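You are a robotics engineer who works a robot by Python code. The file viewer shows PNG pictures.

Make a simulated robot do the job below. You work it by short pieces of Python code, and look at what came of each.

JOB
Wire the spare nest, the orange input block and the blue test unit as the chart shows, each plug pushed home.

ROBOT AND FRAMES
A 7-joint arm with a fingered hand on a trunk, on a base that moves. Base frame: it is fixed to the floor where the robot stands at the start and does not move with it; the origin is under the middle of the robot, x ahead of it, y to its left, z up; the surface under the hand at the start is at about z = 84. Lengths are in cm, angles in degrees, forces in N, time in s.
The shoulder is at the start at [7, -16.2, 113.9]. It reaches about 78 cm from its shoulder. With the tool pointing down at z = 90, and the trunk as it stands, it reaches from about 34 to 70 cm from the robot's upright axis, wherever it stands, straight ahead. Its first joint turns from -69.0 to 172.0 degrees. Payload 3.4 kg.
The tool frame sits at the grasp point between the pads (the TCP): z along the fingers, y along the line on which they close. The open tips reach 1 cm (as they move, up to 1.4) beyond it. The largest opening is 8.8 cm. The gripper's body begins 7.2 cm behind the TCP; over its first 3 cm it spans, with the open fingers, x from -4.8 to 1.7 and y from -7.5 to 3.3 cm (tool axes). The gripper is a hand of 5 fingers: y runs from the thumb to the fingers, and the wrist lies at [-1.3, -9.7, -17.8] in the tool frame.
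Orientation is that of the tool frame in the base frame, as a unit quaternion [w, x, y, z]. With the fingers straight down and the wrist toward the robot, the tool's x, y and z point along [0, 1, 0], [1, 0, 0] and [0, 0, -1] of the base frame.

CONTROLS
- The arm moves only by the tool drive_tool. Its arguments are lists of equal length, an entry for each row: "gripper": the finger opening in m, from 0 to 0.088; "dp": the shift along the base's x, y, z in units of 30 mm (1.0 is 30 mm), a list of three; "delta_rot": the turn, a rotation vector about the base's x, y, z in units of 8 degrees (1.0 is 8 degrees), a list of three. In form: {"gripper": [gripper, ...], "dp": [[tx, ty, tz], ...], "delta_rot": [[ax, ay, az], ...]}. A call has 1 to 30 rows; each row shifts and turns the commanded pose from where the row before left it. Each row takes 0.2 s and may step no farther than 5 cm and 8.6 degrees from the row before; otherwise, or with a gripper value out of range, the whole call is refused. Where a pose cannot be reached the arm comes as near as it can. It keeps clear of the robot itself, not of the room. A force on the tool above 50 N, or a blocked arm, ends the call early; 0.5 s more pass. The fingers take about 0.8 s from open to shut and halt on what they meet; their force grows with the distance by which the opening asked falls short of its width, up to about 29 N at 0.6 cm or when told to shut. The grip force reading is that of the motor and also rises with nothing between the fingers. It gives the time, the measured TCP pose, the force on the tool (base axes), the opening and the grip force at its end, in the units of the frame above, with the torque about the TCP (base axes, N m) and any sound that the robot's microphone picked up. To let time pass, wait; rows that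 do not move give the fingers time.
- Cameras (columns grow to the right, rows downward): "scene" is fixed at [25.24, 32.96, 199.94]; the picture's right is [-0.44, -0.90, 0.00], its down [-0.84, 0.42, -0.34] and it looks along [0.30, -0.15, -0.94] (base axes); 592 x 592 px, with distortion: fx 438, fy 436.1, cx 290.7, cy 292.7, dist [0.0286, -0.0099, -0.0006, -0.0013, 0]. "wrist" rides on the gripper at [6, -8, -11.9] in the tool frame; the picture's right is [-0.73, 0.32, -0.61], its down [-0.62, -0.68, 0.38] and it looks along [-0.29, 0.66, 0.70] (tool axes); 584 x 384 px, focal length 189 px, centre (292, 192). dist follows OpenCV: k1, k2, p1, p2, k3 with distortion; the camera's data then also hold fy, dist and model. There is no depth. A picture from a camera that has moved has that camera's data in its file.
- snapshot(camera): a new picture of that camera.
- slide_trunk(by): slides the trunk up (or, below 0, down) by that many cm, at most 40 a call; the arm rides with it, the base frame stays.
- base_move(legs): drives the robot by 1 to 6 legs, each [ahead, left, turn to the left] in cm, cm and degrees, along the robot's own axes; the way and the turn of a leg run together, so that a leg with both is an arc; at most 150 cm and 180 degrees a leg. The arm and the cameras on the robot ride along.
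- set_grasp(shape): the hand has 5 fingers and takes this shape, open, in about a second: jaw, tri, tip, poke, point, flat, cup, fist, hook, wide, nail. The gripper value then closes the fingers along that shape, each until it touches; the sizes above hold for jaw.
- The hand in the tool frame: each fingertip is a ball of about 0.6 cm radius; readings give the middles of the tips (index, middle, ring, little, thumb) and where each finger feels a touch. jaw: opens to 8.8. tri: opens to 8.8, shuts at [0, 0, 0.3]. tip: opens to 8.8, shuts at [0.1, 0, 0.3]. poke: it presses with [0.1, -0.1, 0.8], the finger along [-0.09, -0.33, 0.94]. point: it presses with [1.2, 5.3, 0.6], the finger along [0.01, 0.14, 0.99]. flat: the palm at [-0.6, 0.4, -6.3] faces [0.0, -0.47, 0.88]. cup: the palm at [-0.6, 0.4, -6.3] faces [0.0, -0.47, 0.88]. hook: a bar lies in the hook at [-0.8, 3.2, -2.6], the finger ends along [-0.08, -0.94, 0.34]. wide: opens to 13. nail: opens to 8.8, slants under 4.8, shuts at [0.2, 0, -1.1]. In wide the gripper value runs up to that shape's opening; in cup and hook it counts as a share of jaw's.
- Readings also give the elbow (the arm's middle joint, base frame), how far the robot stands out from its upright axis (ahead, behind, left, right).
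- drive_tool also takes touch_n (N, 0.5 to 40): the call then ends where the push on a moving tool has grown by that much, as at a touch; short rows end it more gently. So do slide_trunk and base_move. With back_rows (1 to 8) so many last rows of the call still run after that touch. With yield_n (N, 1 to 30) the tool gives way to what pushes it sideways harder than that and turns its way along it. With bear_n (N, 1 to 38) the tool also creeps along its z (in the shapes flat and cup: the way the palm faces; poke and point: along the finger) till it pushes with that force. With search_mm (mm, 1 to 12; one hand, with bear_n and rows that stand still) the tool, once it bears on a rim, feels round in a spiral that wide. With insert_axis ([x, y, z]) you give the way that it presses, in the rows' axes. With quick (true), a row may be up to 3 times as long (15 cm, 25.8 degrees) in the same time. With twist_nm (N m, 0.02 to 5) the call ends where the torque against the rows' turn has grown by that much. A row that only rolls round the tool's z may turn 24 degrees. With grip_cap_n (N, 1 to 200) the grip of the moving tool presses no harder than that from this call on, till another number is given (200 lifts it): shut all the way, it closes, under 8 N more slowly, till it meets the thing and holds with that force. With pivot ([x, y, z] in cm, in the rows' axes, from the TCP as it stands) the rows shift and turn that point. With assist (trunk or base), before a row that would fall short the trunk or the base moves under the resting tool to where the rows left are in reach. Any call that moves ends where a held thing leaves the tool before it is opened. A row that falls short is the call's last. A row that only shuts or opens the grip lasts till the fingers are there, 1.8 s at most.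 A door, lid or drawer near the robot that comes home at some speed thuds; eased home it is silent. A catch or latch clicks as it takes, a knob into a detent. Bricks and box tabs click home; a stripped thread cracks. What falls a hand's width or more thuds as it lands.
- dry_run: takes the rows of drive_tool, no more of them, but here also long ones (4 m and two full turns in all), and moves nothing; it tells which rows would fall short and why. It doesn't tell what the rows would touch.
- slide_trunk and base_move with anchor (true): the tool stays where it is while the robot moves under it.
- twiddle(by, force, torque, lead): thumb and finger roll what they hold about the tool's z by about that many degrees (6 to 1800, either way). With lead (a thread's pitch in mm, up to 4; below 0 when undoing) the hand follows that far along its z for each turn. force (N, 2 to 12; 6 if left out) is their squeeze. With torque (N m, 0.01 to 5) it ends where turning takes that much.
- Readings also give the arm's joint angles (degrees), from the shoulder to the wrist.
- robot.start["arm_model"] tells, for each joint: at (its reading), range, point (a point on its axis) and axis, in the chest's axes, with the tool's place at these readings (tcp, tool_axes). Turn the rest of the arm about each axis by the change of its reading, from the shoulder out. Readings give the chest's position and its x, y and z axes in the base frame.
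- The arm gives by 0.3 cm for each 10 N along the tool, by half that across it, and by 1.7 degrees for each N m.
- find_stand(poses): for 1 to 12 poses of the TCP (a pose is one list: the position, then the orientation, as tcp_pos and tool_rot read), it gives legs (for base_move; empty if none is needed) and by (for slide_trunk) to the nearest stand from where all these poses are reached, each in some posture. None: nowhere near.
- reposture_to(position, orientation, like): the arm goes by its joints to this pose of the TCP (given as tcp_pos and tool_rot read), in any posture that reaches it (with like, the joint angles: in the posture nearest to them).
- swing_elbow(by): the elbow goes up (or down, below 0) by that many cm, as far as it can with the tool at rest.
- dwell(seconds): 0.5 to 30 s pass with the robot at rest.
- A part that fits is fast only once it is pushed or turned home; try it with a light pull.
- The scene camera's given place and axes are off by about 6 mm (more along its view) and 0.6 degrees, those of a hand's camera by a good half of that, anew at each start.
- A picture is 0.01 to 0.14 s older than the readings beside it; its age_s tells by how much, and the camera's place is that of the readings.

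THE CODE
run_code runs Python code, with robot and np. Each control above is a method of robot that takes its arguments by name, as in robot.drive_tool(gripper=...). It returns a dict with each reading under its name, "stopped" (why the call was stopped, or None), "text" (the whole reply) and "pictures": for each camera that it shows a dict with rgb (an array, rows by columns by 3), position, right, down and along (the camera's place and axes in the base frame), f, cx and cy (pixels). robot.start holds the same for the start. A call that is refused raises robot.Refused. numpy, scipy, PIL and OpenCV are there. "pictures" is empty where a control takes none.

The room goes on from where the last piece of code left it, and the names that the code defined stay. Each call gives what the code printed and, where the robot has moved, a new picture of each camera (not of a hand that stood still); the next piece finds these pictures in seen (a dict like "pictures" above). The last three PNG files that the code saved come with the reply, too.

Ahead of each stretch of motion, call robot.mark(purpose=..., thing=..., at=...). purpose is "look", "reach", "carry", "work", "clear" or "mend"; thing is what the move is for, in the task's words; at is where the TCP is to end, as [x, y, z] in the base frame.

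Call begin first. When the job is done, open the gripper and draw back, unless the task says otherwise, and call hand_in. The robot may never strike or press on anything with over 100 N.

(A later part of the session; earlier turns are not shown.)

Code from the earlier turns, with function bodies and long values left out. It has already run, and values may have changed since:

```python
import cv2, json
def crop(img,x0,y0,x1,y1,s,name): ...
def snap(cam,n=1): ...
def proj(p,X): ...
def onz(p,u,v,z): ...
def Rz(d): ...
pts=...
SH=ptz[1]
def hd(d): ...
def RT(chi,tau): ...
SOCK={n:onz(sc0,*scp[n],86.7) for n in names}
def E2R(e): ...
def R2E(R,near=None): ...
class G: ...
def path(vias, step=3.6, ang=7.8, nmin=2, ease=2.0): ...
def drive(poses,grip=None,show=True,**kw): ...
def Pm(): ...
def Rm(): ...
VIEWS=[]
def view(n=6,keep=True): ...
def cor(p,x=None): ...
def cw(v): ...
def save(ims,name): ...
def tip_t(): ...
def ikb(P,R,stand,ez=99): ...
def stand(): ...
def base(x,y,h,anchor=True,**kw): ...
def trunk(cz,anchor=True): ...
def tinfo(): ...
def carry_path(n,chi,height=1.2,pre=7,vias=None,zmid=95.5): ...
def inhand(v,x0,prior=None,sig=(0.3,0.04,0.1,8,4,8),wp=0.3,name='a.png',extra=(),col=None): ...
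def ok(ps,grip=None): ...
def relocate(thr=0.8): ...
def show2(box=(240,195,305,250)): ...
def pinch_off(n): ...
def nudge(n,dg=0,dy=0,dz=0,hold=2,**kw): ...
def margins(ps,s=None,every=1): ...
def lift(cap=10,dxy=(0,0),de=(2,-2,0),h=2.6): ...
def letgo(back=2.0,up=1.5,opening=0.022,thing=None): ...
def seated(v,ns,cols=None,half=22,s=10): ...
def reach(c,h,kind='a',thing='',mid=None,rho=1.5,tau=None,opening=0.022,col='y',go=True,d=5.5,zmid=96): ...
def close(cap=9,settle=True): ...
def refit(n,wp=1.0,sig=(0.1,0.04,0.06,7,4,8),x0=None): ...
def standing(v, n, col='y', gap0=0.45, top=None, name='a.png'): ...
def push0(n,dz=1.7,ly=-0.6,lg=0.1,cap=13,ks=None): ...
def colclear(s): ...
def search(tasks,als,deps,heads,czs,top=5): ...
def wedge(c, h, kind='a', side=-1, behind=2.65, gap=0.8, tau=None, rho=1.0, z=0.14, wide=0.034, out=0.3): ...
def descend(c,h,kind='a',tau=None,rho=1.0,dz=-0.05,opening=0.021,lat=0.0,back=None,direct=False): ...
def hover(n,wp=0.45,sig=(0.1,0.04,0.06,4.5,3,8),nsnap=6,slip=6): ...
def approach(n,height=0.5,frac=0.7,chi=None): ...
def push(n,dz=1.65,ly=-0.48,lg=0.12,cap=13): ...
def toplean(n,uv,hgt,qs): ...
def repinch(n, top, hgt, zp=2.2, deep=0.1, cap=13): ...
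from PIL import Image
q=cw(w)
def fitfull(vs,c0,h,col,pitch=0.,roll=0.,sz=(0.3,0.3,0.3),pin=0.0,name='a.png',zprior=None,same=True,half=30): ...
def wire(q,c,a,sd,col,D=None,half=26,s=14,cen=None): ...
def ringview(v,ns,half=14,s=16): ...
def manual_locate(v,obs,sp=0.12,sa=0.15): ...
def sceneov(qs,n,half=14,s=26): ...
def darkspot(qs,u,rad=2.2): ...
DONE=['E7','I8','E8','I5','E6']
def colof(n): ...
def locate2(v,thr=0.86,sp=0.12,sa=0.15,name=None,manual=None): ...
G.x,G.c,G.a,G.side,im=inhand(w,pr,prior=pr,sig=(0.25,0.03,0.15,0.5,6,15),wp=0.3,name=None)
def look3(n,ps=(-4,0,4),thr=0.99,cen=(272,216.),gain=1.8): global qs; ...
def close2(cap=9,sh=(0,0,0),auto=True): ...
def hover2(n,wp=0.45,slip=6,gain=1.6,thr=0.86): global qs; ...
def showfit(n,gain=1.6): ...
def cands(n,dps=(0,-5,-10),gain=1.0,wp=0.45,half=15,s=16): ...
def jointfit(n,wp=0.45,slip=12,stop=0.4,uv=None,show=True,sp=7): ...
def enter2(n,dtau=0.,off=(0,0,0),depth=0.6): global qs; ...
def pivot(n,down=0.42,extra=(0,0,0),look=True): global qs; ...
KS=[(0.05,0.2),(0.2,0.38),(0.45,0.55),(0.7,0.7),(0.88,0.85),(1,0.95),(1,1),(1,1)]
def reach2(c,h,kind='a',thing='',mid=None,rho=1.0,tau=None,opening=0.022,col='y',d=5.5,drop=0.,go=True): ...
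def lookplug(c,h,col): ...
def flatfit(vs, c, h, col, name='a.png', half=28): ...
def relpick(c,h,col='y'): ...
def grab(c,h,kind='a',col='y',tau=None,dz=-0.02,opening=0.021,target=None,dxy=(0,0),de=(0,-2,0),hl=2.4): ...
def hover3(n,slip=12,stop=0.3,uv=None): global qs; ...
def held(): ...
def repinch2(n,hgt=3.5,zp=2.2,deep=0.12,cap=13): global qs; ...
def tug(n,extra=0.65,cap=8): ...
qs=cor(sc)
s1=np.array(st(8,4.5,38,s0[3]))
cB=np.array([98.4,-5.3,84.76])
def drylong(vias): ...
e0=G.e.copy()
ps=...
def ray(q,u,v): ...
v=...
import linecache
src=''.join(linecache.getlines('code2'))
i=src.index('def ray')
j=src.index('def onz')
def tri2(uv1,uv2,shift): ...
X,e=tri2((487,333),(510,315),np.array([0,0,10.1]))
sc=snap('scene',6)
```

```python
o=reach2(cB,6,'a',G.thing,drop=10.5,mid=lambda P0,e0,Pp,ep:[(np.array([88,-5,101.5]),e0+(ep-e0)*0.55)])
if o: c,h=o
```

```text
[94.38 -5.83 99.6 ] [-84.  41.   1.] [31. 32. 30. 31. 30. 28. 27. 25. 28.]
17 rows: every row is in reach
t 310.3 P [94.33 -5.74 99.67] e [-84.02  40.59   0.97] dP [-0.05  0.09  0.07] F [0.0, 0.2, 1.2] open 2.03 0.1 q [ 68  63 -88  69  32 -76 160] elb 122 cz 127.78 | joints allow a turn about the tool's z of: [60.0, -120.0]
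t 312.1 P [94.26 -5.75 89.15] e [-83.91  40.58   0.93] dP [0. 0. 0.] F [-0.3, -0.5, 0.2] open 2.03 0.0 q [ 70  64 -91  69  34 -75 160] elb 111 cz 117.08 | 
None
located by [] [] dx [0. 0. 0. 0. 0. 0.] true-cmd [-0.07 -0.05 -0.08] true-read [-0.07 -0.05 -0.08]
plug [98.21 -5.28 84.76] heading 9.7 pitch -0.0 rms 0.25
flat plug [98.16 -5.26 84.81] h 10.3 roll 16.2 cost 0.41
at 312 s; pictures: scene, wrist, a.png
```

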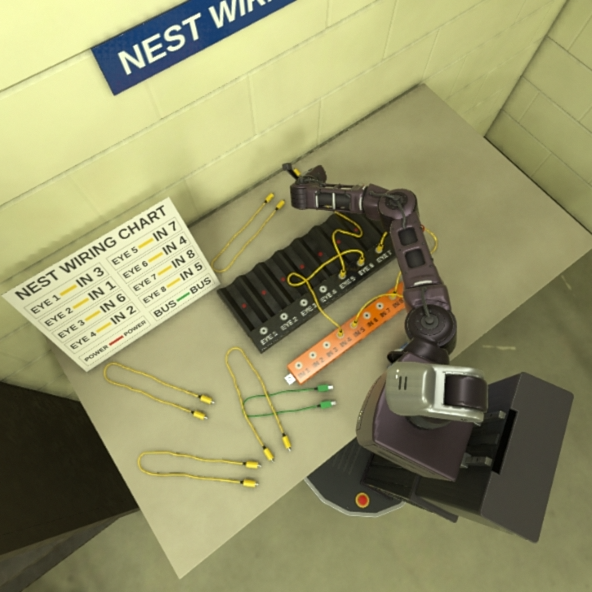

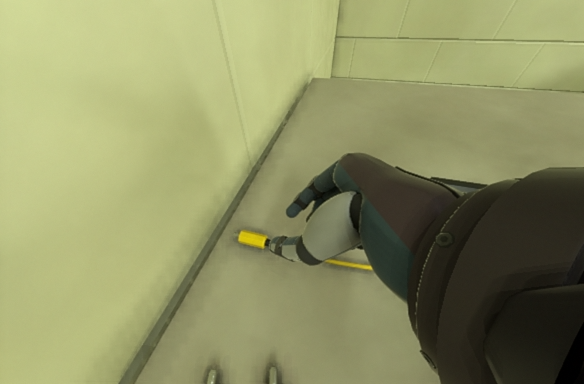

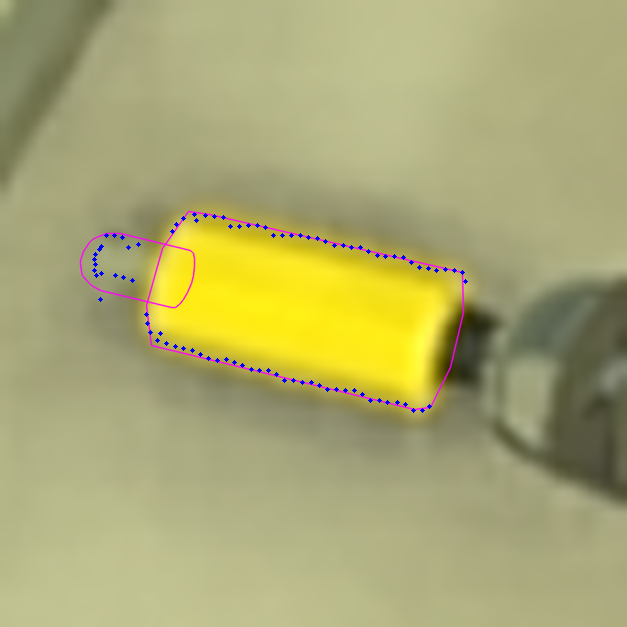

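```python
print([E2R([0,41,r_])[2,1].round(3) for r_ in(-1,0,1)])
def close2(cap=9,sh=(0,0,0),Ft=4.5):
    F=G.r['wrist_force'][2]; sh=np.array(sh,float)
    if abs(F-Ft)>1.8: sh[2]+=np.clip((F-Ft)/25,-0.22,0.15)
    P1=G.P+sh; pre=[(P1,G.R)]*(0 if np.abs(sh).max()<1e-6 else 1 if sh[2]>=0 else 2)
    r=drive(pre+[(P1,G.R)],[G.grip]*len(pre)+[0.0],grip_cap_n=cap); tinfo()
    c,h,Pg,R=G.pick; R=Rm(); a=R.T@hd(h); G.a=a; pitch=np.degrees(np.arctan2(a[2],a[0]))
    G.w=view(2,keep=False); mid=(G.w['tips'][0]+G.w['tips'][4])/2; al=(R.T@(c-Pm())-mid)@a
    G.x,G.c,G.a,G.side,_=inhand(G.w,[al,0,0.0,pitch,-3,5],sig=(0.2,0.04,0.15,1.0,4,8),wp=0.0); G.x0=G.x.copy()
    return -0.25<G.x[2]<0.14 and r['finger_force']>2
def grab(c,h,kind='a',col='y',tau=None,dz=-0.12,opening=0.021,target=None,dxy=(0,0),de=(0,-2,0),hl=2.4,rho=0.5,Ft=4.5):
    r=descend(c,h,kind,tau=tau,rho=rho,dz=dz,opening=opening); rel=relpick(c,h,col); t=r.get('touch') or [None]*5
    good=(not r['stopped']) and abs(rel[0]-0.25)<0.25 and abs(rel[1])<0.4 and r['wrist_force'][2]<10 and not any(t[i] is not None for i in(1,2,3)) and -0.3<rel[2]<0.3
    if not good: print('CHECK'); return False
    if not close2(sh=np.clip(rel[1],-0.15,0.15)*hd(G.e[0])*(abs(rel[1])>0.15),Ft=Ft): print('CHECK close'); return False
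    robot.mark(purpose='carry',thing=G.thing,at=(SOCK[target]+[0,0,1.5]).tolist())
    return lift(dxy=dxy,de=de,h=hl)
print(grab(c,h,target='I7',dxy=(-1.0,0)))
```

```text
[np.float64(0.017), np.float64(0.0), np.float64(-0.017)]
target [97.73 -5.37 84.83]
t 314.2 P [97.84 -5.24 84.97] e [-79.52  41.1    0.49] dP [0.04 0.09 0.06] F [-0.1, -0.7, 2.4] open 2.03 0.1 q [ 66  54 -91  49  33 -60 156] elb 109 cz 117.09 | touch: [[-0.42, 1.74, 0.88], -, -, -, [-0.4, -1.95, 1.0]] / joints allow a turn about the tool's z of: [30.0, -90.0]
 idx [0.   1.63 0.27] touch [-0.42  1.74  0.88] rel [-0.42  0.11  0.61] down 0.74; thumb [ 0.16 -1.73  0.28] touch [-0.4  -1.95  1.  ] rel [-0.56 -0.22  0.72] down 0.91; []
located by [] [] dx [0. 0. 0. 0. 0. 0.] true-cmd [ 0.02  0.01 -0.01] true-read [-0.03 -0.08 -0.07]
flat plug [98.24 -5.28 84.76] h 11.3 roll -0.6 cost 0.20
mid [98.04 -5.22 84.75] plug rel: along 0.18 y 0.10 z 0.01
t 315.5 P [97.77 -5.44 85.04] e [-79.56  41.31   0.36] dP [-0.03 -0.11  0.21] F [0.0, -0.9, 5.7] open 0.63 3.6 q [ 66  54 -91  48  33 -60 156] elb 109 cz 117.03 | mean force: [0.36, -0.59, 5.01] / touch: [[-0.21, 1.13, 0.84], -, -, -, [-0.26, -1.27, 0.78]] / joints allow a turn about the tool's z of: [30.0, -90.0]
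 idx [0.02 1.14 0.4 ] touch [-0.21  1.13  0.84] rel [-0.23 -0.01  0.44] down 0.48; thumb [ 0.04 -1.22  0.31] touch [-0.26 -1.27  0.78] rel [-0.3  -0.05  0.47] down 0.55; []
in hand [ 0.28 -0.02  0.02 41.43 -0.61  2.81] sd [0.96 0.76] cost 0.16 n 60 tip [ 1.99 -0.05  2.11]
t 316.9 P [96.89 -5.33 87.15] e [-79.47  39.35   0.5 ] dP [ 0.09 -0.   -0.08] F [0.5, -0.3, 0.4] open 0.96 4.4 q [ 68  58 -90  57  34 -66 153] elb 110 cz 116.91 | touch: [[0.1, 0.56, 0.34], -, -, -, [-0.06, -0.7, 0.28]] / joints allow a turn about the tool's z of: [40.0, -100.0]
 idx [0.06 1.   0.34] touch [0.1  0.56 0.34] rel [ 0.04 -0.44  0.  ] down -0.03; thumb [-0.01 -1.25  0.17] touch [-0.06 -0.7   0.28] rel [-0.05  0.55  0.11] down 0.12; []
in hand [ 0.31  0.   -0.01 42.53 -1.32  7.99] sd [1.76 1.25] cost 0.16 n 62 tip [ 2.   -0.14  2.05]
True
at 317 s; pictures: scene, wrist, a.png
```

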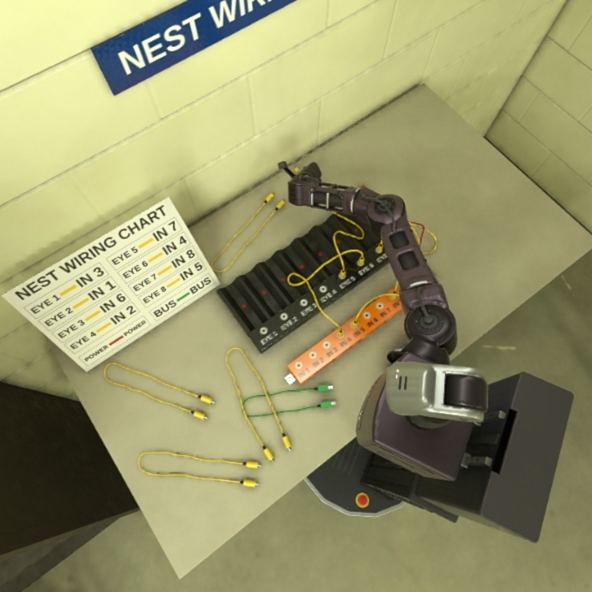

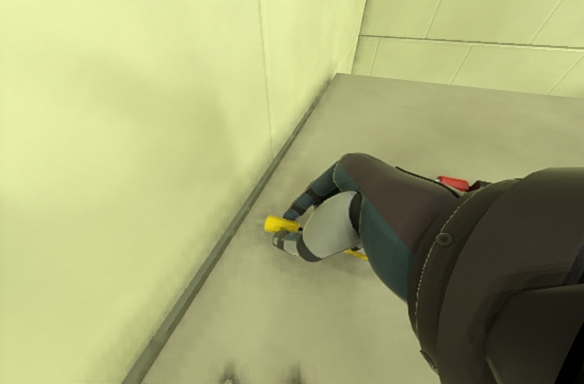

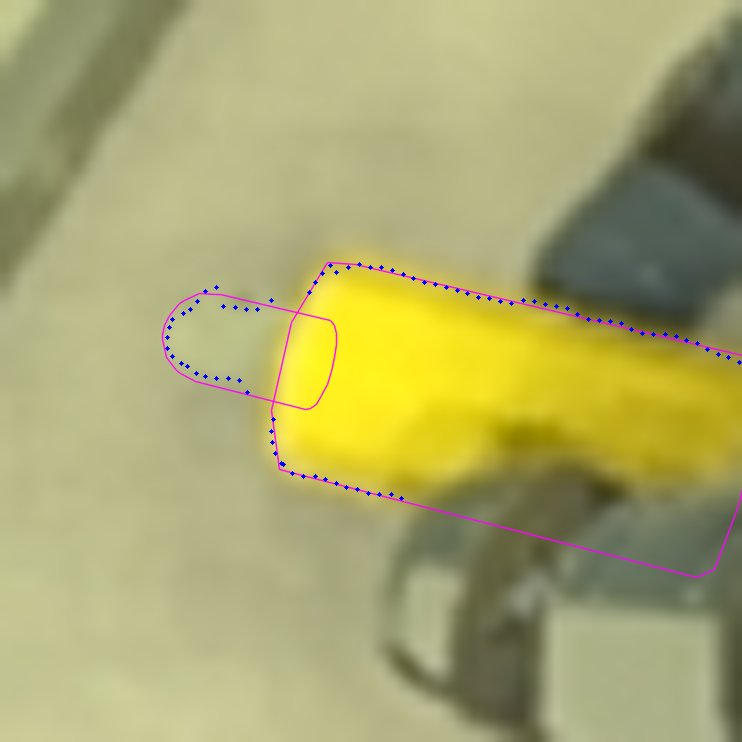

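```python
qs=cor(snap('scene',8))
v=[v for v in VIEWS if 231<v['t']<232.2][0]; q=cw(v)
pts=[np.array(p)/5+[270,150] for p in [(432,835),(470,780),(520,742),(570,724),(620,724),(680,742),(740,768)]]
im=cv2.resize(np.clip(v['rgb'][10:150,240:400],0,255).astype(np.uint8),None,fx=7,fy=7,interpolation=cv2.INTER_CUBIC).copy()
for i,p in enumerate(pts):
    zs=np.arange(88,98.1,1); U=np.array([(proj(q,onz(qs,p[0],p[1],z))-[240,10])*7 for z in zs])
    cv2.polylines(im,[U.astype(np.int32)],False,(255,0,255),1); cv2.putText(im,str(i),tuple(U[0].astype(int)+[0,15]),0,0.6,(0,0,255),2)
    for z,u in zip(zs,U): cv2.circle(im,tuple(u.astype(int)),4 if z%5==0 else 2,(0,0,255),-1)
    print(i,[onz(qs,p[0],p[1],z)[:2].round(1).tolist() for z in(90,93,96)])
Image.fromarray(im).save('a.png'); crop(qs['rgb'],330,260,440,350,9,'b.png'); print(SOCK['I6'],SOCK['I7'],SOCK['I8'])
```

```text
Traceback (most recent call last):
  File "code161", line 2, in <module>
    v=[v for v in VIEWS if 231<v['t']<232.2][0]; q=cw(v)
                               ~^^^^^
KeyError: 't'
at 317 s; pictures: none, as the robot has not moved
```

```python
v=[v for v in VIEWS if 231<v.get('t',0)<232.2][0]; q=cw(v)
pts=[np.array(p)/5+[270,150] for p in [(432,835),(470,780),(520,742),(570,724),(620,724),(680,742),(740,768)]]
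im=cv2.resize(np.clip(v['rgb'][10:150,240:400],0,255).astype(np.uint8),None,fx=7,fy=7,interpolation=cv2.INTER_CUBIC).copy()
for i,p in enumerate(pts):
    zs=np.arange(88,98.1,1); U=np.array([(proj(q,onz(qs,p[0],p[1],z))-[240,10])*7 for z in zs])
    cv2.polylines(im,[U.astype(np.int32)],False,(255,0,255),1); cv2.putText(im,str(i),tuple(int(t) for t in U[0]+[0,15]),0,0.6,(0,0,255),2)
    for z,u in zip(zs,U): cv2.circle(im,tuple(int(t) for t in u),4 if z%5==0 else 2,(0,0,255),-1)
    print(i,[onz(qs,p[0],p[1],z)[:2].round(1).tolist() for z in(90,93,96)])
Image.fromarray(im).save('a.png'); crop(qs['rgb'],330,260,440,350,9,'b.png'); print(SOCK['I6'],SOCK['I7'],SOCK['I8'])
```

```text
0 [[47.8, 2.7], [47.2, 3.5], [46.6, 4.3]]
1 [[49.6, -0.6], [48.9, 0.3], [48.3, 1.2]]
2 [[50.3, -4.1], [49.6, -3.1], [48.9, -2.1]]
3 [[50.0, -7.0], [49.3, -5.9], [48.6, -4.8]]
4 [[48.8, -9.4], [48.2, -8.2], [47.5, -7.1]]
5 [[46.5, -11.7], [45.9, -10.5], [45.3, -9.3]]
6 [[43.8, -13.8], [43.3, -12.5], [42.8, -11.3]]
[47.49 -0.81 87.22] [48.3  -5.34 87.22] [49.11 -9.86 87.22]
at 317 s; pictures: a.png, b.png
```

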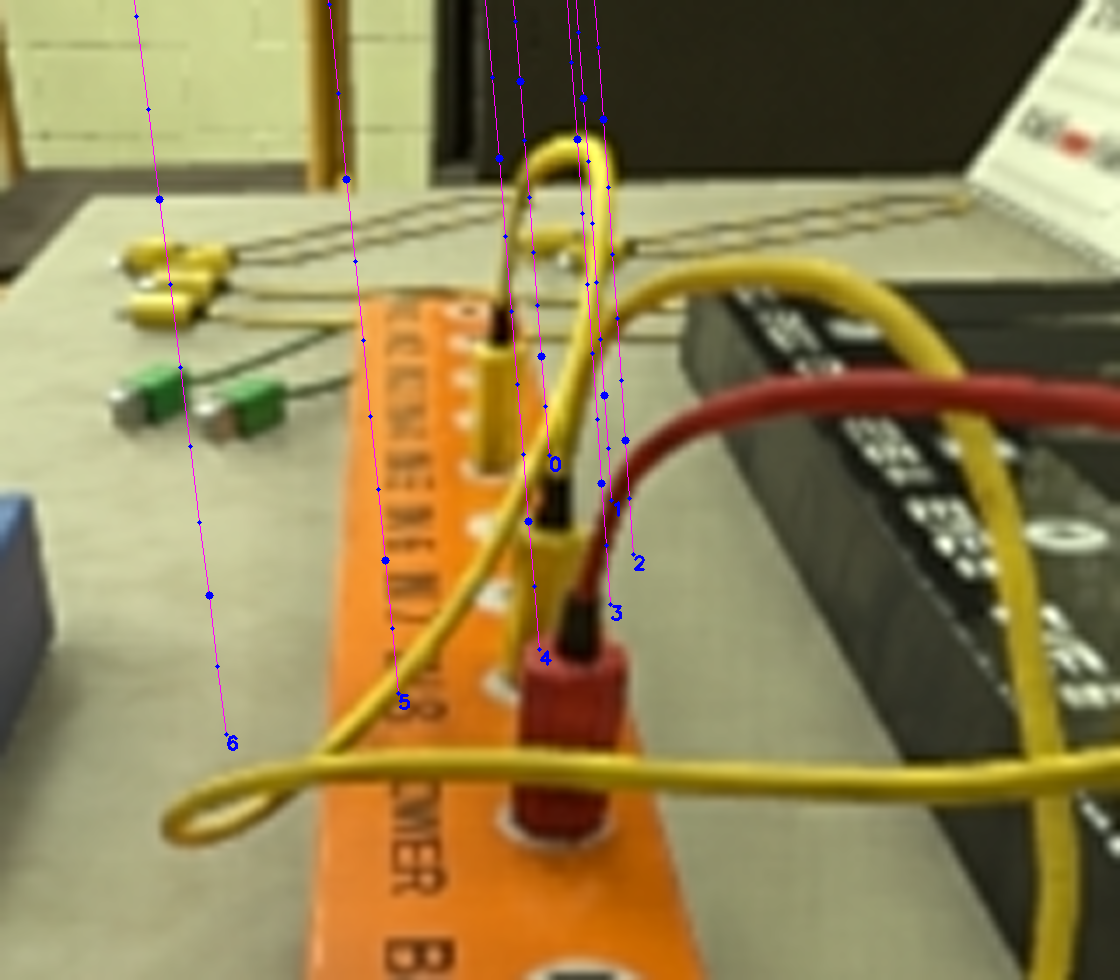

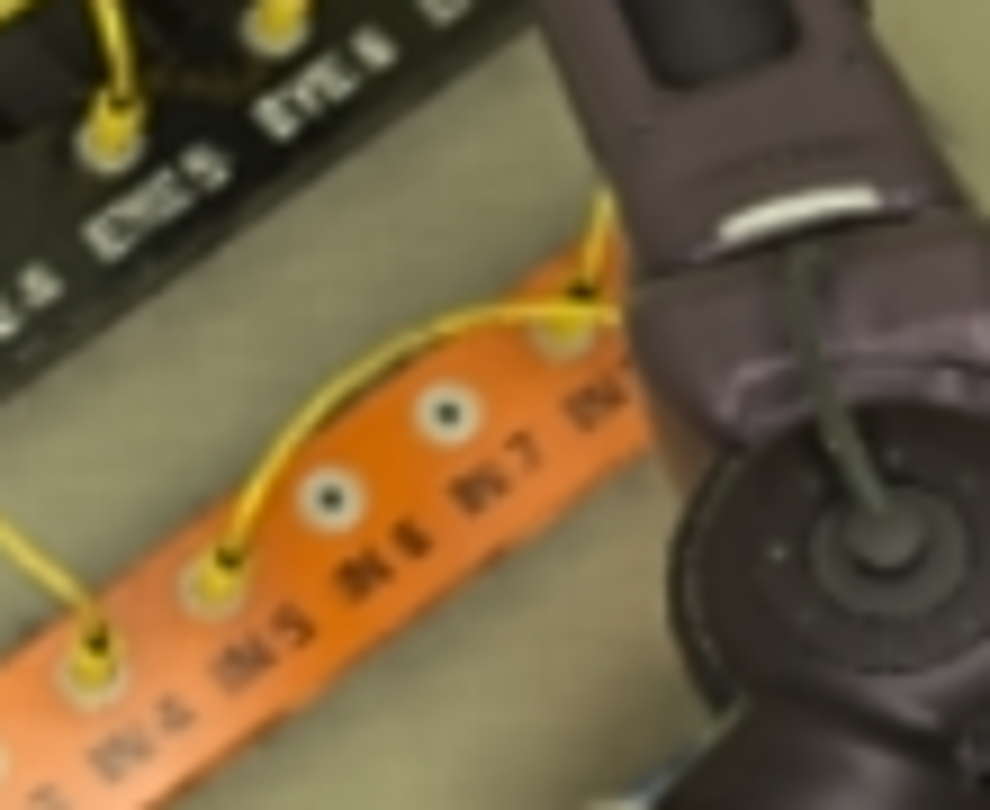

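```python
r=trunk(136,anchor=False); tinfo()
ps=carry_path('I7',108,height=1.1,pre=9,vias=lambda P0,e0,Ph,ei:[(np.array([78,-8,107.]),e0+(ei-e0)*0.42),(np.array([58,-8,105.]),e0+(ei-e0)*0.85),(np.array([46.5,-6,100.]),e0+(ei-e0)*0.99),(Ph+[-1.6,-0.4,4.5],ei)])
ps_=ps; print(ps[-1][0],R2E(ps[-1][1]),margins(ps,every=2).round())
if held() and ok(ps,0.0):
    r=drive(ps,0.0); tinfo()
    if held(): hover3('I7')
```

```text
t 319.8 P [ 97.08  -5.28 106.22] e [-79.36  39.35   0.46] dP [0. 0. 0.] F [0.0, -0.2, 0.0] open 0.96 4.5 q [ 68  58 -90  57  34 -66 154] elb 129 cz 136.07 | touch: [[0.05, 0.65, 0.3], -, -, -, [-0.06, -0.71, 0.35]]
None
 idx [0.06 1.   0.34] touch [0.05 0.65 0.3 ] rel [-0.01 -0.35 -0.04] down -0.03; thumb [-0.01 -1.25  0.17] touch [-0.06 -0.71  0.35] rel [-0.05  0.54  0.18] down 0.18; []
[48.05 -5.33 91.14] [108.   -56.47  -1.32] [33. 30. 31. 30. 30. 27. 24. 20. 18. 12.  7.  5.  6.  8. 14. 22. 25.]
33 rows: every row is in reach
t 324.7 P [ 72.54  -8.02 107.03] e [ 22.48 -12.64  -0.72] dP [-0.14 -0.02  0.19] F [0.0, -0.3, 0.0] open 1.01 4.9 q [ 64 103 -94 123  32 -46  62] elb 138 cz 135.87 | touch: [[0.12, 0.64, 0.35], -, -, -, [0.06, -0.72, 0.29]] / joints allow a turn about the tool's z of: [30.0, -20.0]
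t 330.7 P [47.76 -5.3  91.07] e [108.11 -56.3   -1.67] dP [-0.29  0.03 -0.07] F [0.1, 0.2, -0.1] open 0.88 4.7 q [ -22   73  -78  106 -102  -63   75] elb 125 cz 136.26 | touch: [[-0.09, 0.7, 0.52], -, -, -, [0.04, -0.76, 0.26]] / joints allow a turn about the tool's z of: [140.0, -110.0]
 idx [0.01 1.   0.46] touch [-0.09  0.7   0.52] rel [-0.1  -0.3   0.06] down -0.04; thumb [ 0.05 -1.24  0.2 ] touch [ 0.04 -0.76  0.26] rel [-0.01  0.48  0.06] down 0.01; []
located by ['I6', 'I7'] ['I8', 'I5', 'E6', 'I4', 'E5'] dx [ 0.09 -0.01  0.05 -0.    0.04 -0.02] true-cmd [-0.28 -0.09  0.  ] true-read [ 0.01 -0.13  0.08]
in hand [ 0.35 -0.    0.01 23.96  0.73  2.69] sd [2.22 1.39] cost 0.34 n 66 tip [ 2.5  -0.05  1.44]
in hand [ 0.35 -0.    0.01 23.94  0.7   2.72] sd [2.22 1.39] cost 0.35 n 66 tip [ 2.5  -0.05  1.43]
in hand [ 0.35 -0.    0.01 23.85  0.72  2.95] sd [2.2  1.38] cost 0.34 n 66 tip [ 2.5  -0.05  1.43]
in hand [ 0.35 -0.    0.01 24.29  0.92  2.89] sd [2.24 1.4 ] cost 0.34 n 66 tip [ 2.49 -0.04  1.45]
in hand [ 0.35  0.    0.01 23.95  0.71  2.94] sd [2.2  1.39] cost 0.35 n 67 tip [ 2.5  -0.04  1.43]
joint [ 0.35 -0.    0.01 23.83  0.74  4.42] spot [383.69 299.81] res [-0.07 -0.07] sd 2.4299072037169256
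top seen-model px [-0.07 -0.07]
tip-socket [-0.73 -0.11  1.06] lean [-10.07  -0.76] camera z 92.6
at 331 s; pictures: scene, wrist, a.png
```

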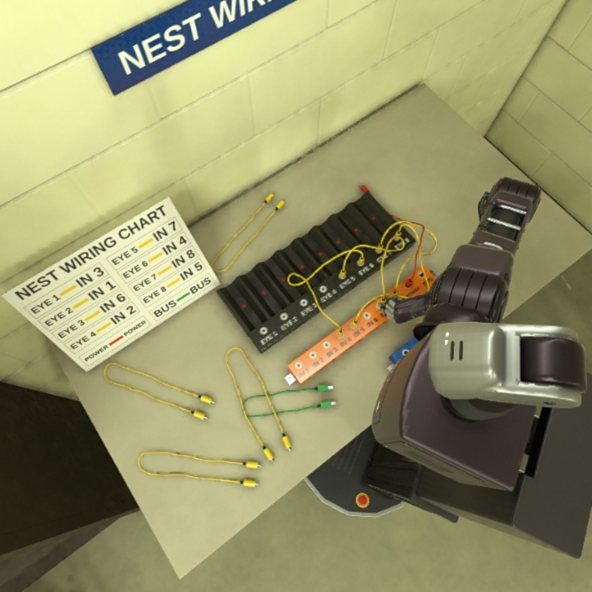

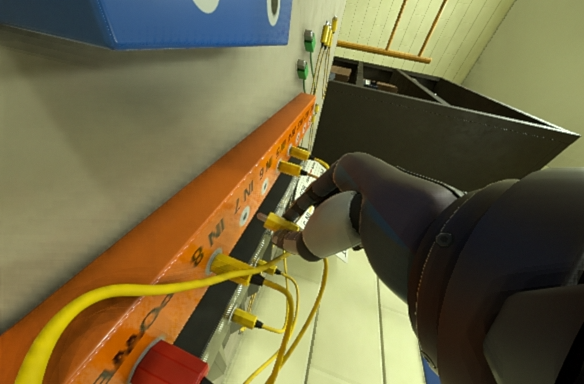

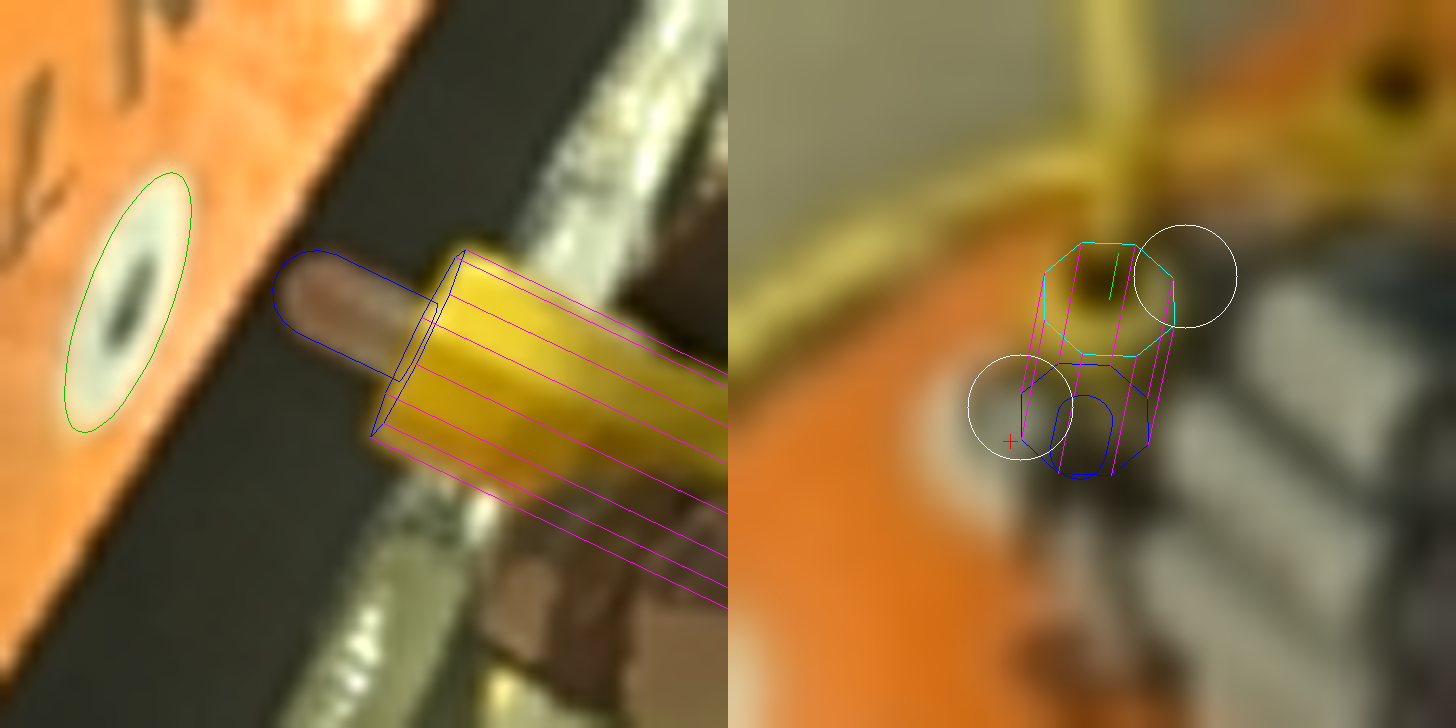

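```python
def enterpivot(n,dtau=-2.0,off=(0,0,0)):
    r=enter2(n,dtau=dtau,off=off); d=G.Pt+G.Rt@tip_t()-SOCK[n]
    if d[2]<-0.17 and np.linalg.norm(d[:2])<0.25: pivot(n); return True
    print('NOT IN THE MOUTH'); return False
enterpivot('I7',-2.5)
```

```text
t 333.4 P [48.37 -5.3  89.95] e [108.17 -58.83  -1.53] dP [0. 0. 0.] F [0.4, 0.2, 0.0] open 1.0 4.5 q [ -22   70  -77  102 -104  -64   76] elb 124 cz 136.26 | touch: [[0.02, 0.76, 0.41], -, -, -, [0.03, -0.78, 0.3]] / joints allow a turn about the tool's z of: [120.0, -110.0] / stopped in row 11: the force on the tool changed by as much as was asked; the commanded pose now lies on the row's line, as far along as the tool got
STOPPED: stopped in row 11: the force on the tool changed by as much as was asked; the commanded pose now lies on the row's line, as far along as the tool got
 idx [0.08 1.11 0.41] touch [0.02 0.76 0.41] rel [-0.06 -0.35  0.  ] down -0.04; thumb [-0.03 -1.1   0.19] touch [ 0.03 -0.78  0.3 ] rel [0.06 0.32 0.11] down 0.10; []
tip at [ 0.01 -0.08 -0.07]
pinch-socket: g 0.30 y -0.06 z 2.64 force g 0.4 y 0.1 z 0.0
located by [] ['I8', 'I5', 'E6', 'I4', 'E5'] dx [-0.01  0.02 -0.08  0.02  0.   -0.01] true-cmd [-0.03 -0.08 -0.12] true-read [-0.03 -0.08 -0.12]
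joint [ 0.34 -0.06  0.1  20.93 -1.01  1.32] spot [380.81 299.31] res [-0.19 -0.47] sd 2.322717967251564
top seen-model px [-0.2  -0.47]
tip-socket [-0.1  -0.08 -0.23] lean [-10.06  -2.74] camera z 90.7
axis at pinch [0.37 0.05 2.42]
t 335.1 P [48.06 -5.26 89.61] e [108.17 -58.98  -1.51] dP [0.06 0.09 0.08] F [-0.8, 0.6, 4.7] open 1.0 10.4 q [ -22   69  -77  101 -104  -65   76] elb 123 cz 136.15 | touch: [[0.15, 0.64, 0.38], -, -, -, [-0.11, -0.63, 0.2]] / joints allow a turn about the tool's z of: [120.0, -110.0]
 idx [0.16 1.02 0.37] touch [0.15 0.64 0.38] rel [-0.01 -0.38  0.01] down 0.01; thumb [-0.07 -1.01  0.29] touch [-0.11 -0.63  0.2 ] rel [-0.04  0.38 -0.09] down -0.09; []
located by [] ['I8', 'I5', 'E6', 'I4'] dx [-0.   -0.   -0.04  0.   -0.   -0.  ] true-cmd [-0.06 -0.01  0.08] true-read [-0.12 -0.1   0.  ]
pinch-socket: g -0.09 y 0.14 z 2.18 force g -0.6 y 0.8 z 4.7
joint [ 0.35 -0.07  0.09 28.46 -1.32 -2.63] spot [382.06 301.69] res [ 0.01 -0.14] sd 2.544009125815484
top seen-model px [ 0.01 -0.14]
tip-socket [-0.15  0.05 -0.53] lean [-2.55 -0.38] camera z 90.4
at 335 s; pictures: scene, wrist, a.png
```

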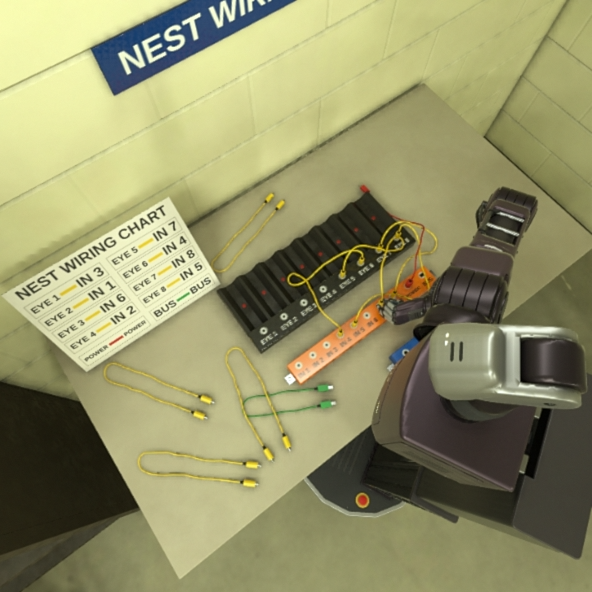

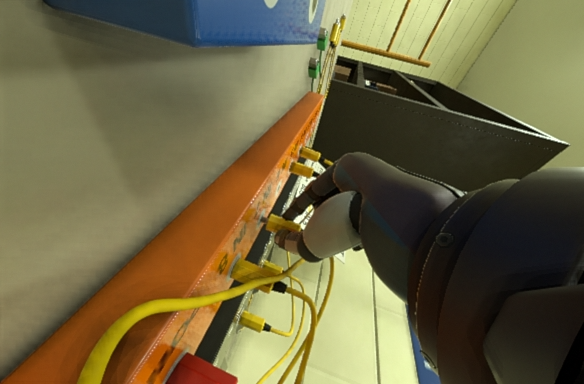

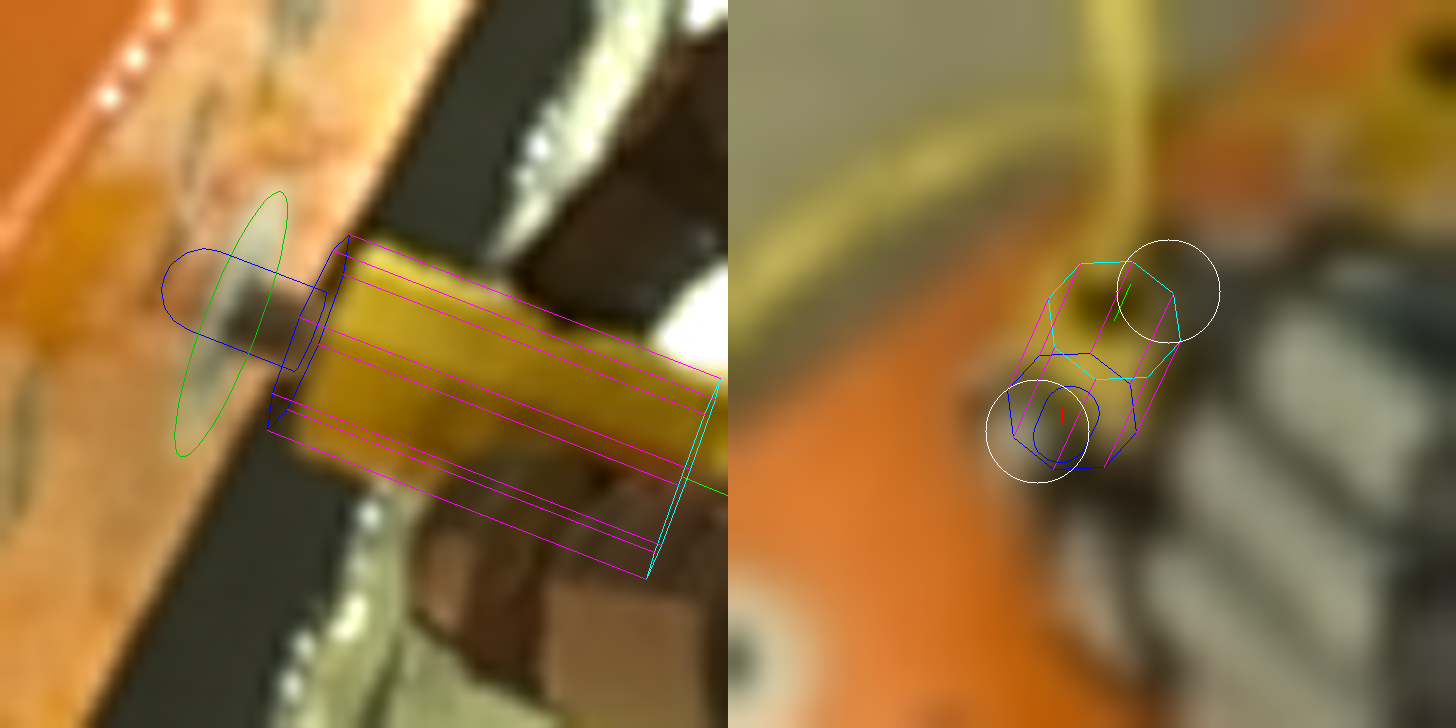

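```python
r=push0('I7',dz=1.2,ly=-0.45,lg=0.06,cap=13,ks=KS); print(G.snap); show2((235,185,305,250))
if G.snap: tug('I7'); DONE.append('I7')
```

```text
t 336.8 P [48.06 -5.54 88.64] e [108.14 -59.14  -1.9 ] dP [-0.14  0.22  0.31] F [-3.0, 3.4, 14.6] open 0.91 12.6 q [ -21   68  -77   97 -106  -65   79] elb 123 cz 136.24 | touch: [[-0.05, 0.77, 0.42], -, -, -, [-0.22, -0.49, 0.22]] / joints allow a turn about the tool's z of: [110.0, -110.0] / heard: snap
 idx [-0.01  1.08  0.41] touch [-0.05  0.77  0.42] rel [-0.04 -0.31  0.01] down -0.02; thumb [-0.07 -0.85  0.08] touch [-0.22 -0.49  0.22] rel [-0.15  0.36  0.14] down -0.07; []
pinch-socket: g -0.21 y -0.02 z 1.34 force g -1.8 y 4.2 z 14.6
True
t 337.9 P [48.21 -5.32 89.26] e [108.16 -58.67  -1.56] dP [ 0.13  0.08 -0.03] F [-1.7, 0.6, -3.4] open 0.89 8.5 q [ -22   69  -77  100 -104  -64   77] elb 123 cz 136.14 | mean force: [-1.88, 0.18, -4.14] / touch: [[-0.04, 0.6, 0.42], -, -, -, [0.19, -0.69, 0.29]] / joints allow a turn about the tool's z of: [120.0, -110.0]
pinch-socket: g -0.09 y -0.04 z 1.73 force g -1.7 y 0.8 z -4.1
at 338 s; pictures: scene, wrist, b.png
```

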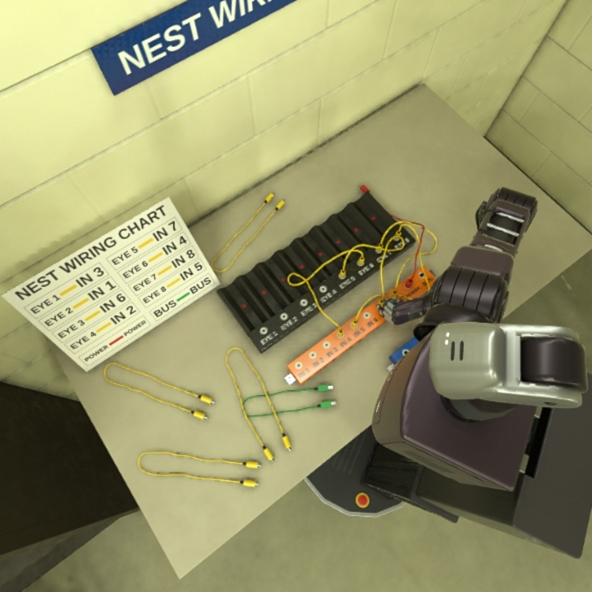

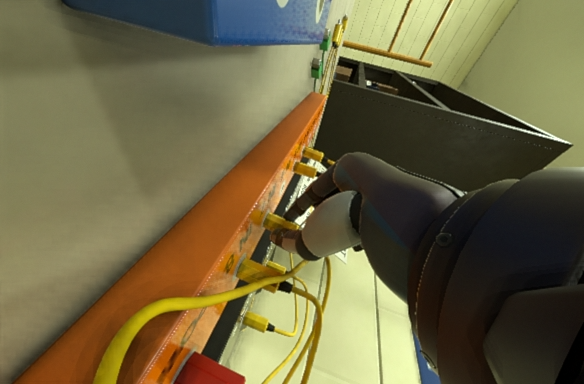

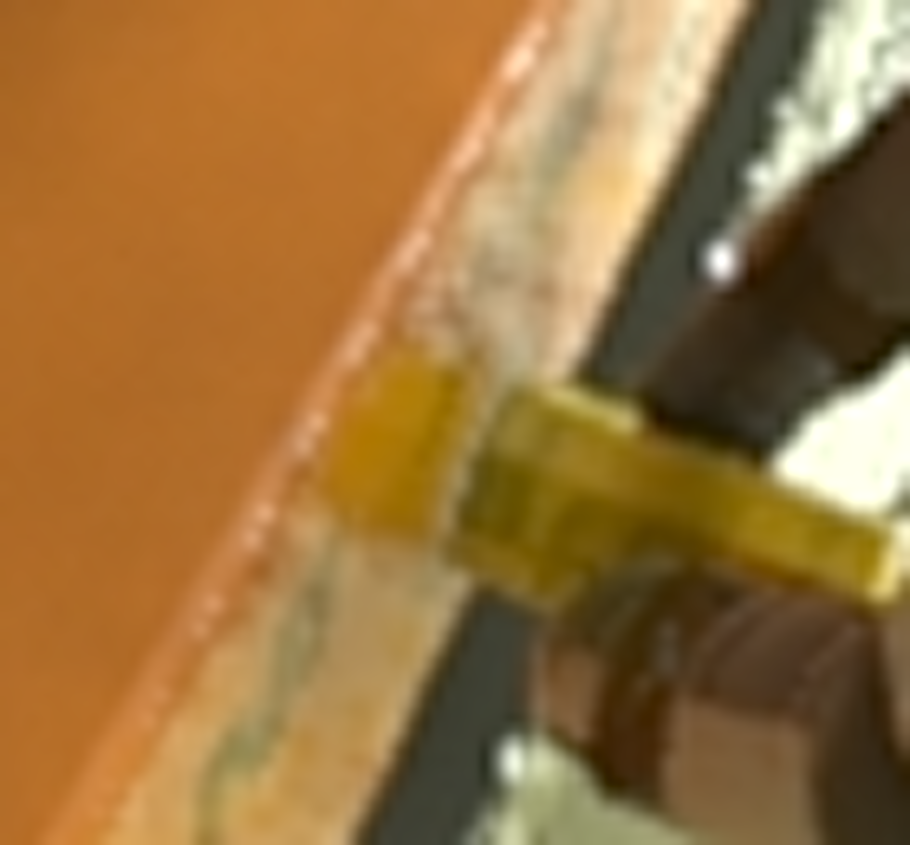

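```python
r=letgo(back=2.0,up=2.6,opening=0.02)
w=view(4,keep=False); locate2(w); save(seated(w,['I7','I8']),'a.png')
s=stand()
for cz in(124,128,132):
    s2=(s[0],s[1],s[2],cz); print(cz,'pick',int(ikb(np.array([90.6,4.4,85]),RT(29,-44),s2)[0]),'E3b',[(c_,int(ikb(SOCK['E3']+[0,0,2],RT(c_,43),s2)[0])) for c_ in range(-20,160,20)])
cA=np.array([90.6,4.4,84.76])
o=reach2(cA,-61,'b','first yellow plug of the EYE 3 lead',tau=-44,rho=0.5,drop=11,mid=lambda P0,e0,Pp,ep:[(P0+[1,1,7],e0),(np.array([66,4,105.]),e0+(ep-e0)*0.3)],go=False)
```

```text
t 340.9 P [46.55 -6.03 92.93] e [108.16 -58.67  -1.56] dP [ 0.09 -0.07  0.01] F [-0.8, -0.1, 0.2] open 2.01 0.0 q [ -25   74  -78  108 -104  -68   72] elb 125 cz 136.15 | joints allow a turn about the tool's z of: [130.0, -100.0]
located by ['I6'] ['I8', 'I5', 'E6', 'OP', 'I4', 'E5', 'I7'] dx [-0.01  0.01  0.05 -0.04 -0.03 -0.03] true-cmd [ 0.09 -0.08 -0.1 ] true-read [ 0.01 -0.01 -0.11]
124 pick 34 E3b [(-20, 5), (0, 9), (20, 16), (40, 26), (60, 38), (80, 29), (100, 18), (120, 7), (140, 1)]
128 pick 36 E3b [(-20, 13), (0, 17), (20, 24), (40, 33), (60, 42), (80, 30), (100, 18), (120, 7), (140, 1)]
132 pick 19 E3b [(-20, 22), (0, 25), (20, 32), (40, 41), (60, 41), (80, 27), (100, 16), (120, 6), (140, -1)]
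[88.6   8.14 99.92] [ 29.  -44.    0.5] [19. 13. 10.  6.  8. 17. 21. 22. 26.]
18 rows: every row is in reach
at 341 s; pictures: scene, wrist, a.png
```

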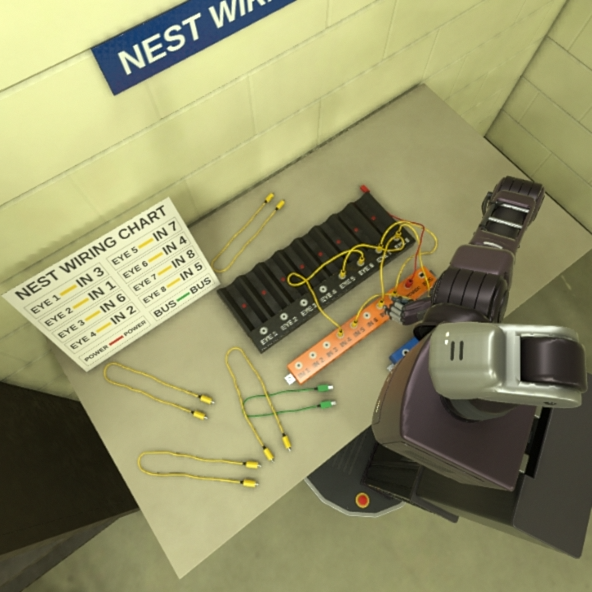

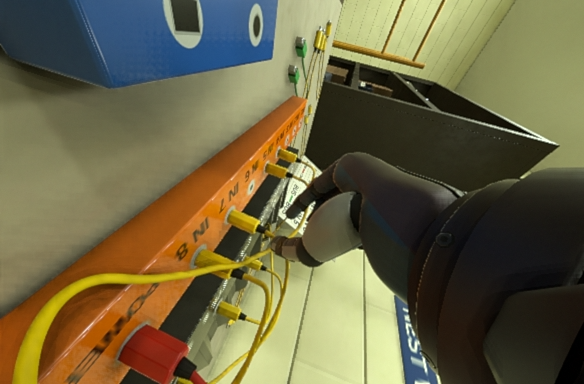

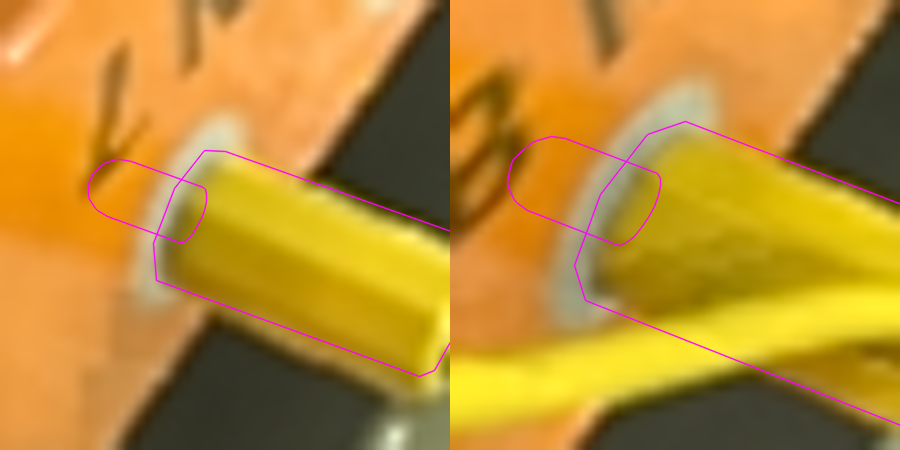

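```python
o=reach2(cA,-61,'b','first yellow plug of the EYE 3 lead',tau=-44,rho=0.5,drop=9,mid=lambda P0,e0,Pp,ep:[(P0+[0.5,0.5,7],e0),(np.array([66,4,105.]),e0+(ep-e0)*0.3)])
if o: c,h=o
```

```text
[88.6   8.14 97.92] [ 29.  -44.    0.5] [19. 10.  7.  6.  8. 17. 22. 25. 28.]
18 rows: every row is in reach
t 345.6 P [88.83  8.12 97.87] e [ 28.95 -44.22   0.55] dP [ 0.23 -0.02 -0.05] F [-0.3, 0.0, 0.5] open 2.16 0.0 q [ 37  39 -43  67  -3 -66  24] elb 118 cz 136.22 | joints allow a turn about the tool's z of: [60.0, -70.0]
t 347.4 P [88.75  8.03 88.96] e [ 28.95 -44.22   0.55] dP [0. 0. 0.] F [-0.2, -1.1, -0.7] open 2.16 0.1 q [ 37  40 -43  67  -3 -66  24] elb 109 cz 127.04 | 
None
located by [] [] dx [0. 0. 0. 0. 0. 0.] true-cmd [ 0.03  0.04 -0.1 ] true-read [ 0.03  0.04 -0.1 ]
plug [90.38  4.66 84.76] heading -63.5 pitch -0.0 rms 0.30
flat plug [90.31  4.72 84.76] h -62.0 roll 0.4 cost 0.56
at 347 s; pictures: scene, wrist, a.png
```

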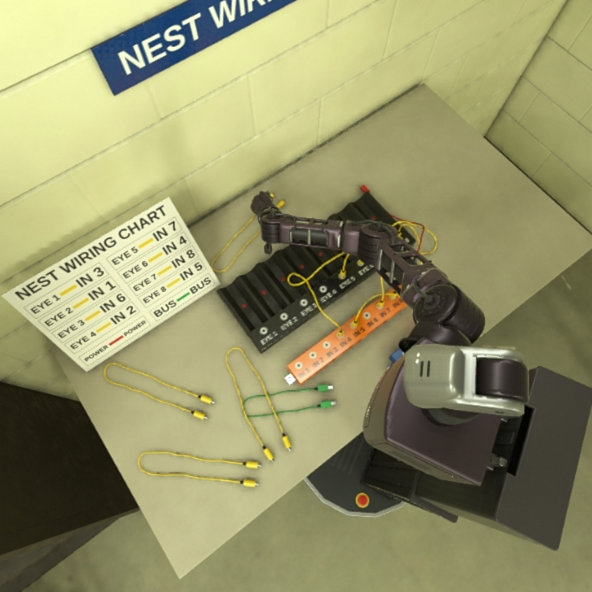

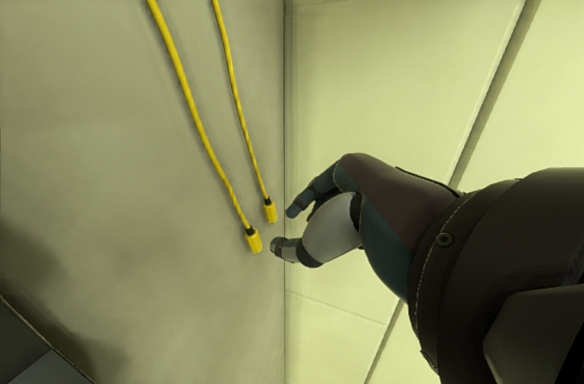

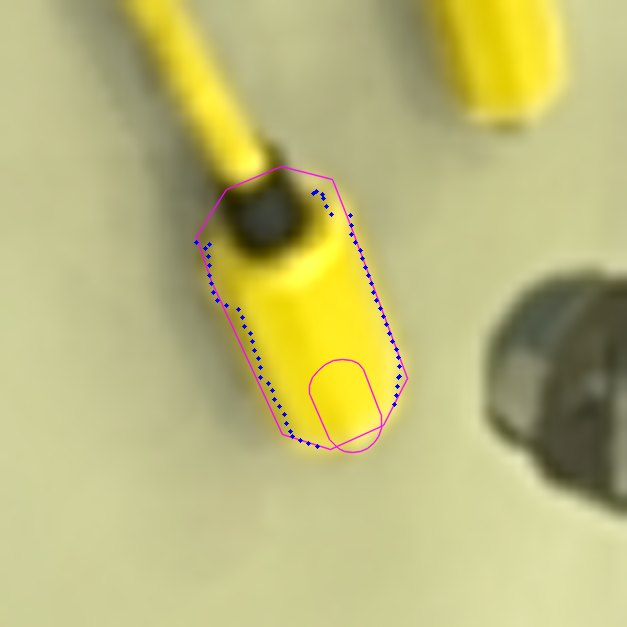

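```python
vs=[v for v in VIEWS if 190<v.get('t',0)<197 or 265<v.get('t',0)<269]; print([v['t'] for v in vs])
for v in vs: flatfit([cw(v)],np.array([90.5,4.5,84.76]),-62,'y',name=None)
c,h=flatfit([cw(v) for v in vs[-2:]]+[cw(G.w)],np.array([90.5,4.5,84.76]),-62,'y')
```

```text
[194.1, 196.3, 265.5, 267.7]
flat plug [90.61  4.61 84.76] h -67.0 roll 0.0 cost 0.68
flat plug [90.44  4.49 84.79] h -63.3 roll -7.0 cost 0.17
flat plug [90.54  4.5  84.77] h -65.9 roll -2.8 cost 0.60
flat plug [90.55  4.5  84.76] h -64.5 roll -0.2 cost 0.66
flat plug [90.54  4.48 84.77] h -63.9 roll -1.8 cost 0.68
at 347 s; pictures: a.png
```

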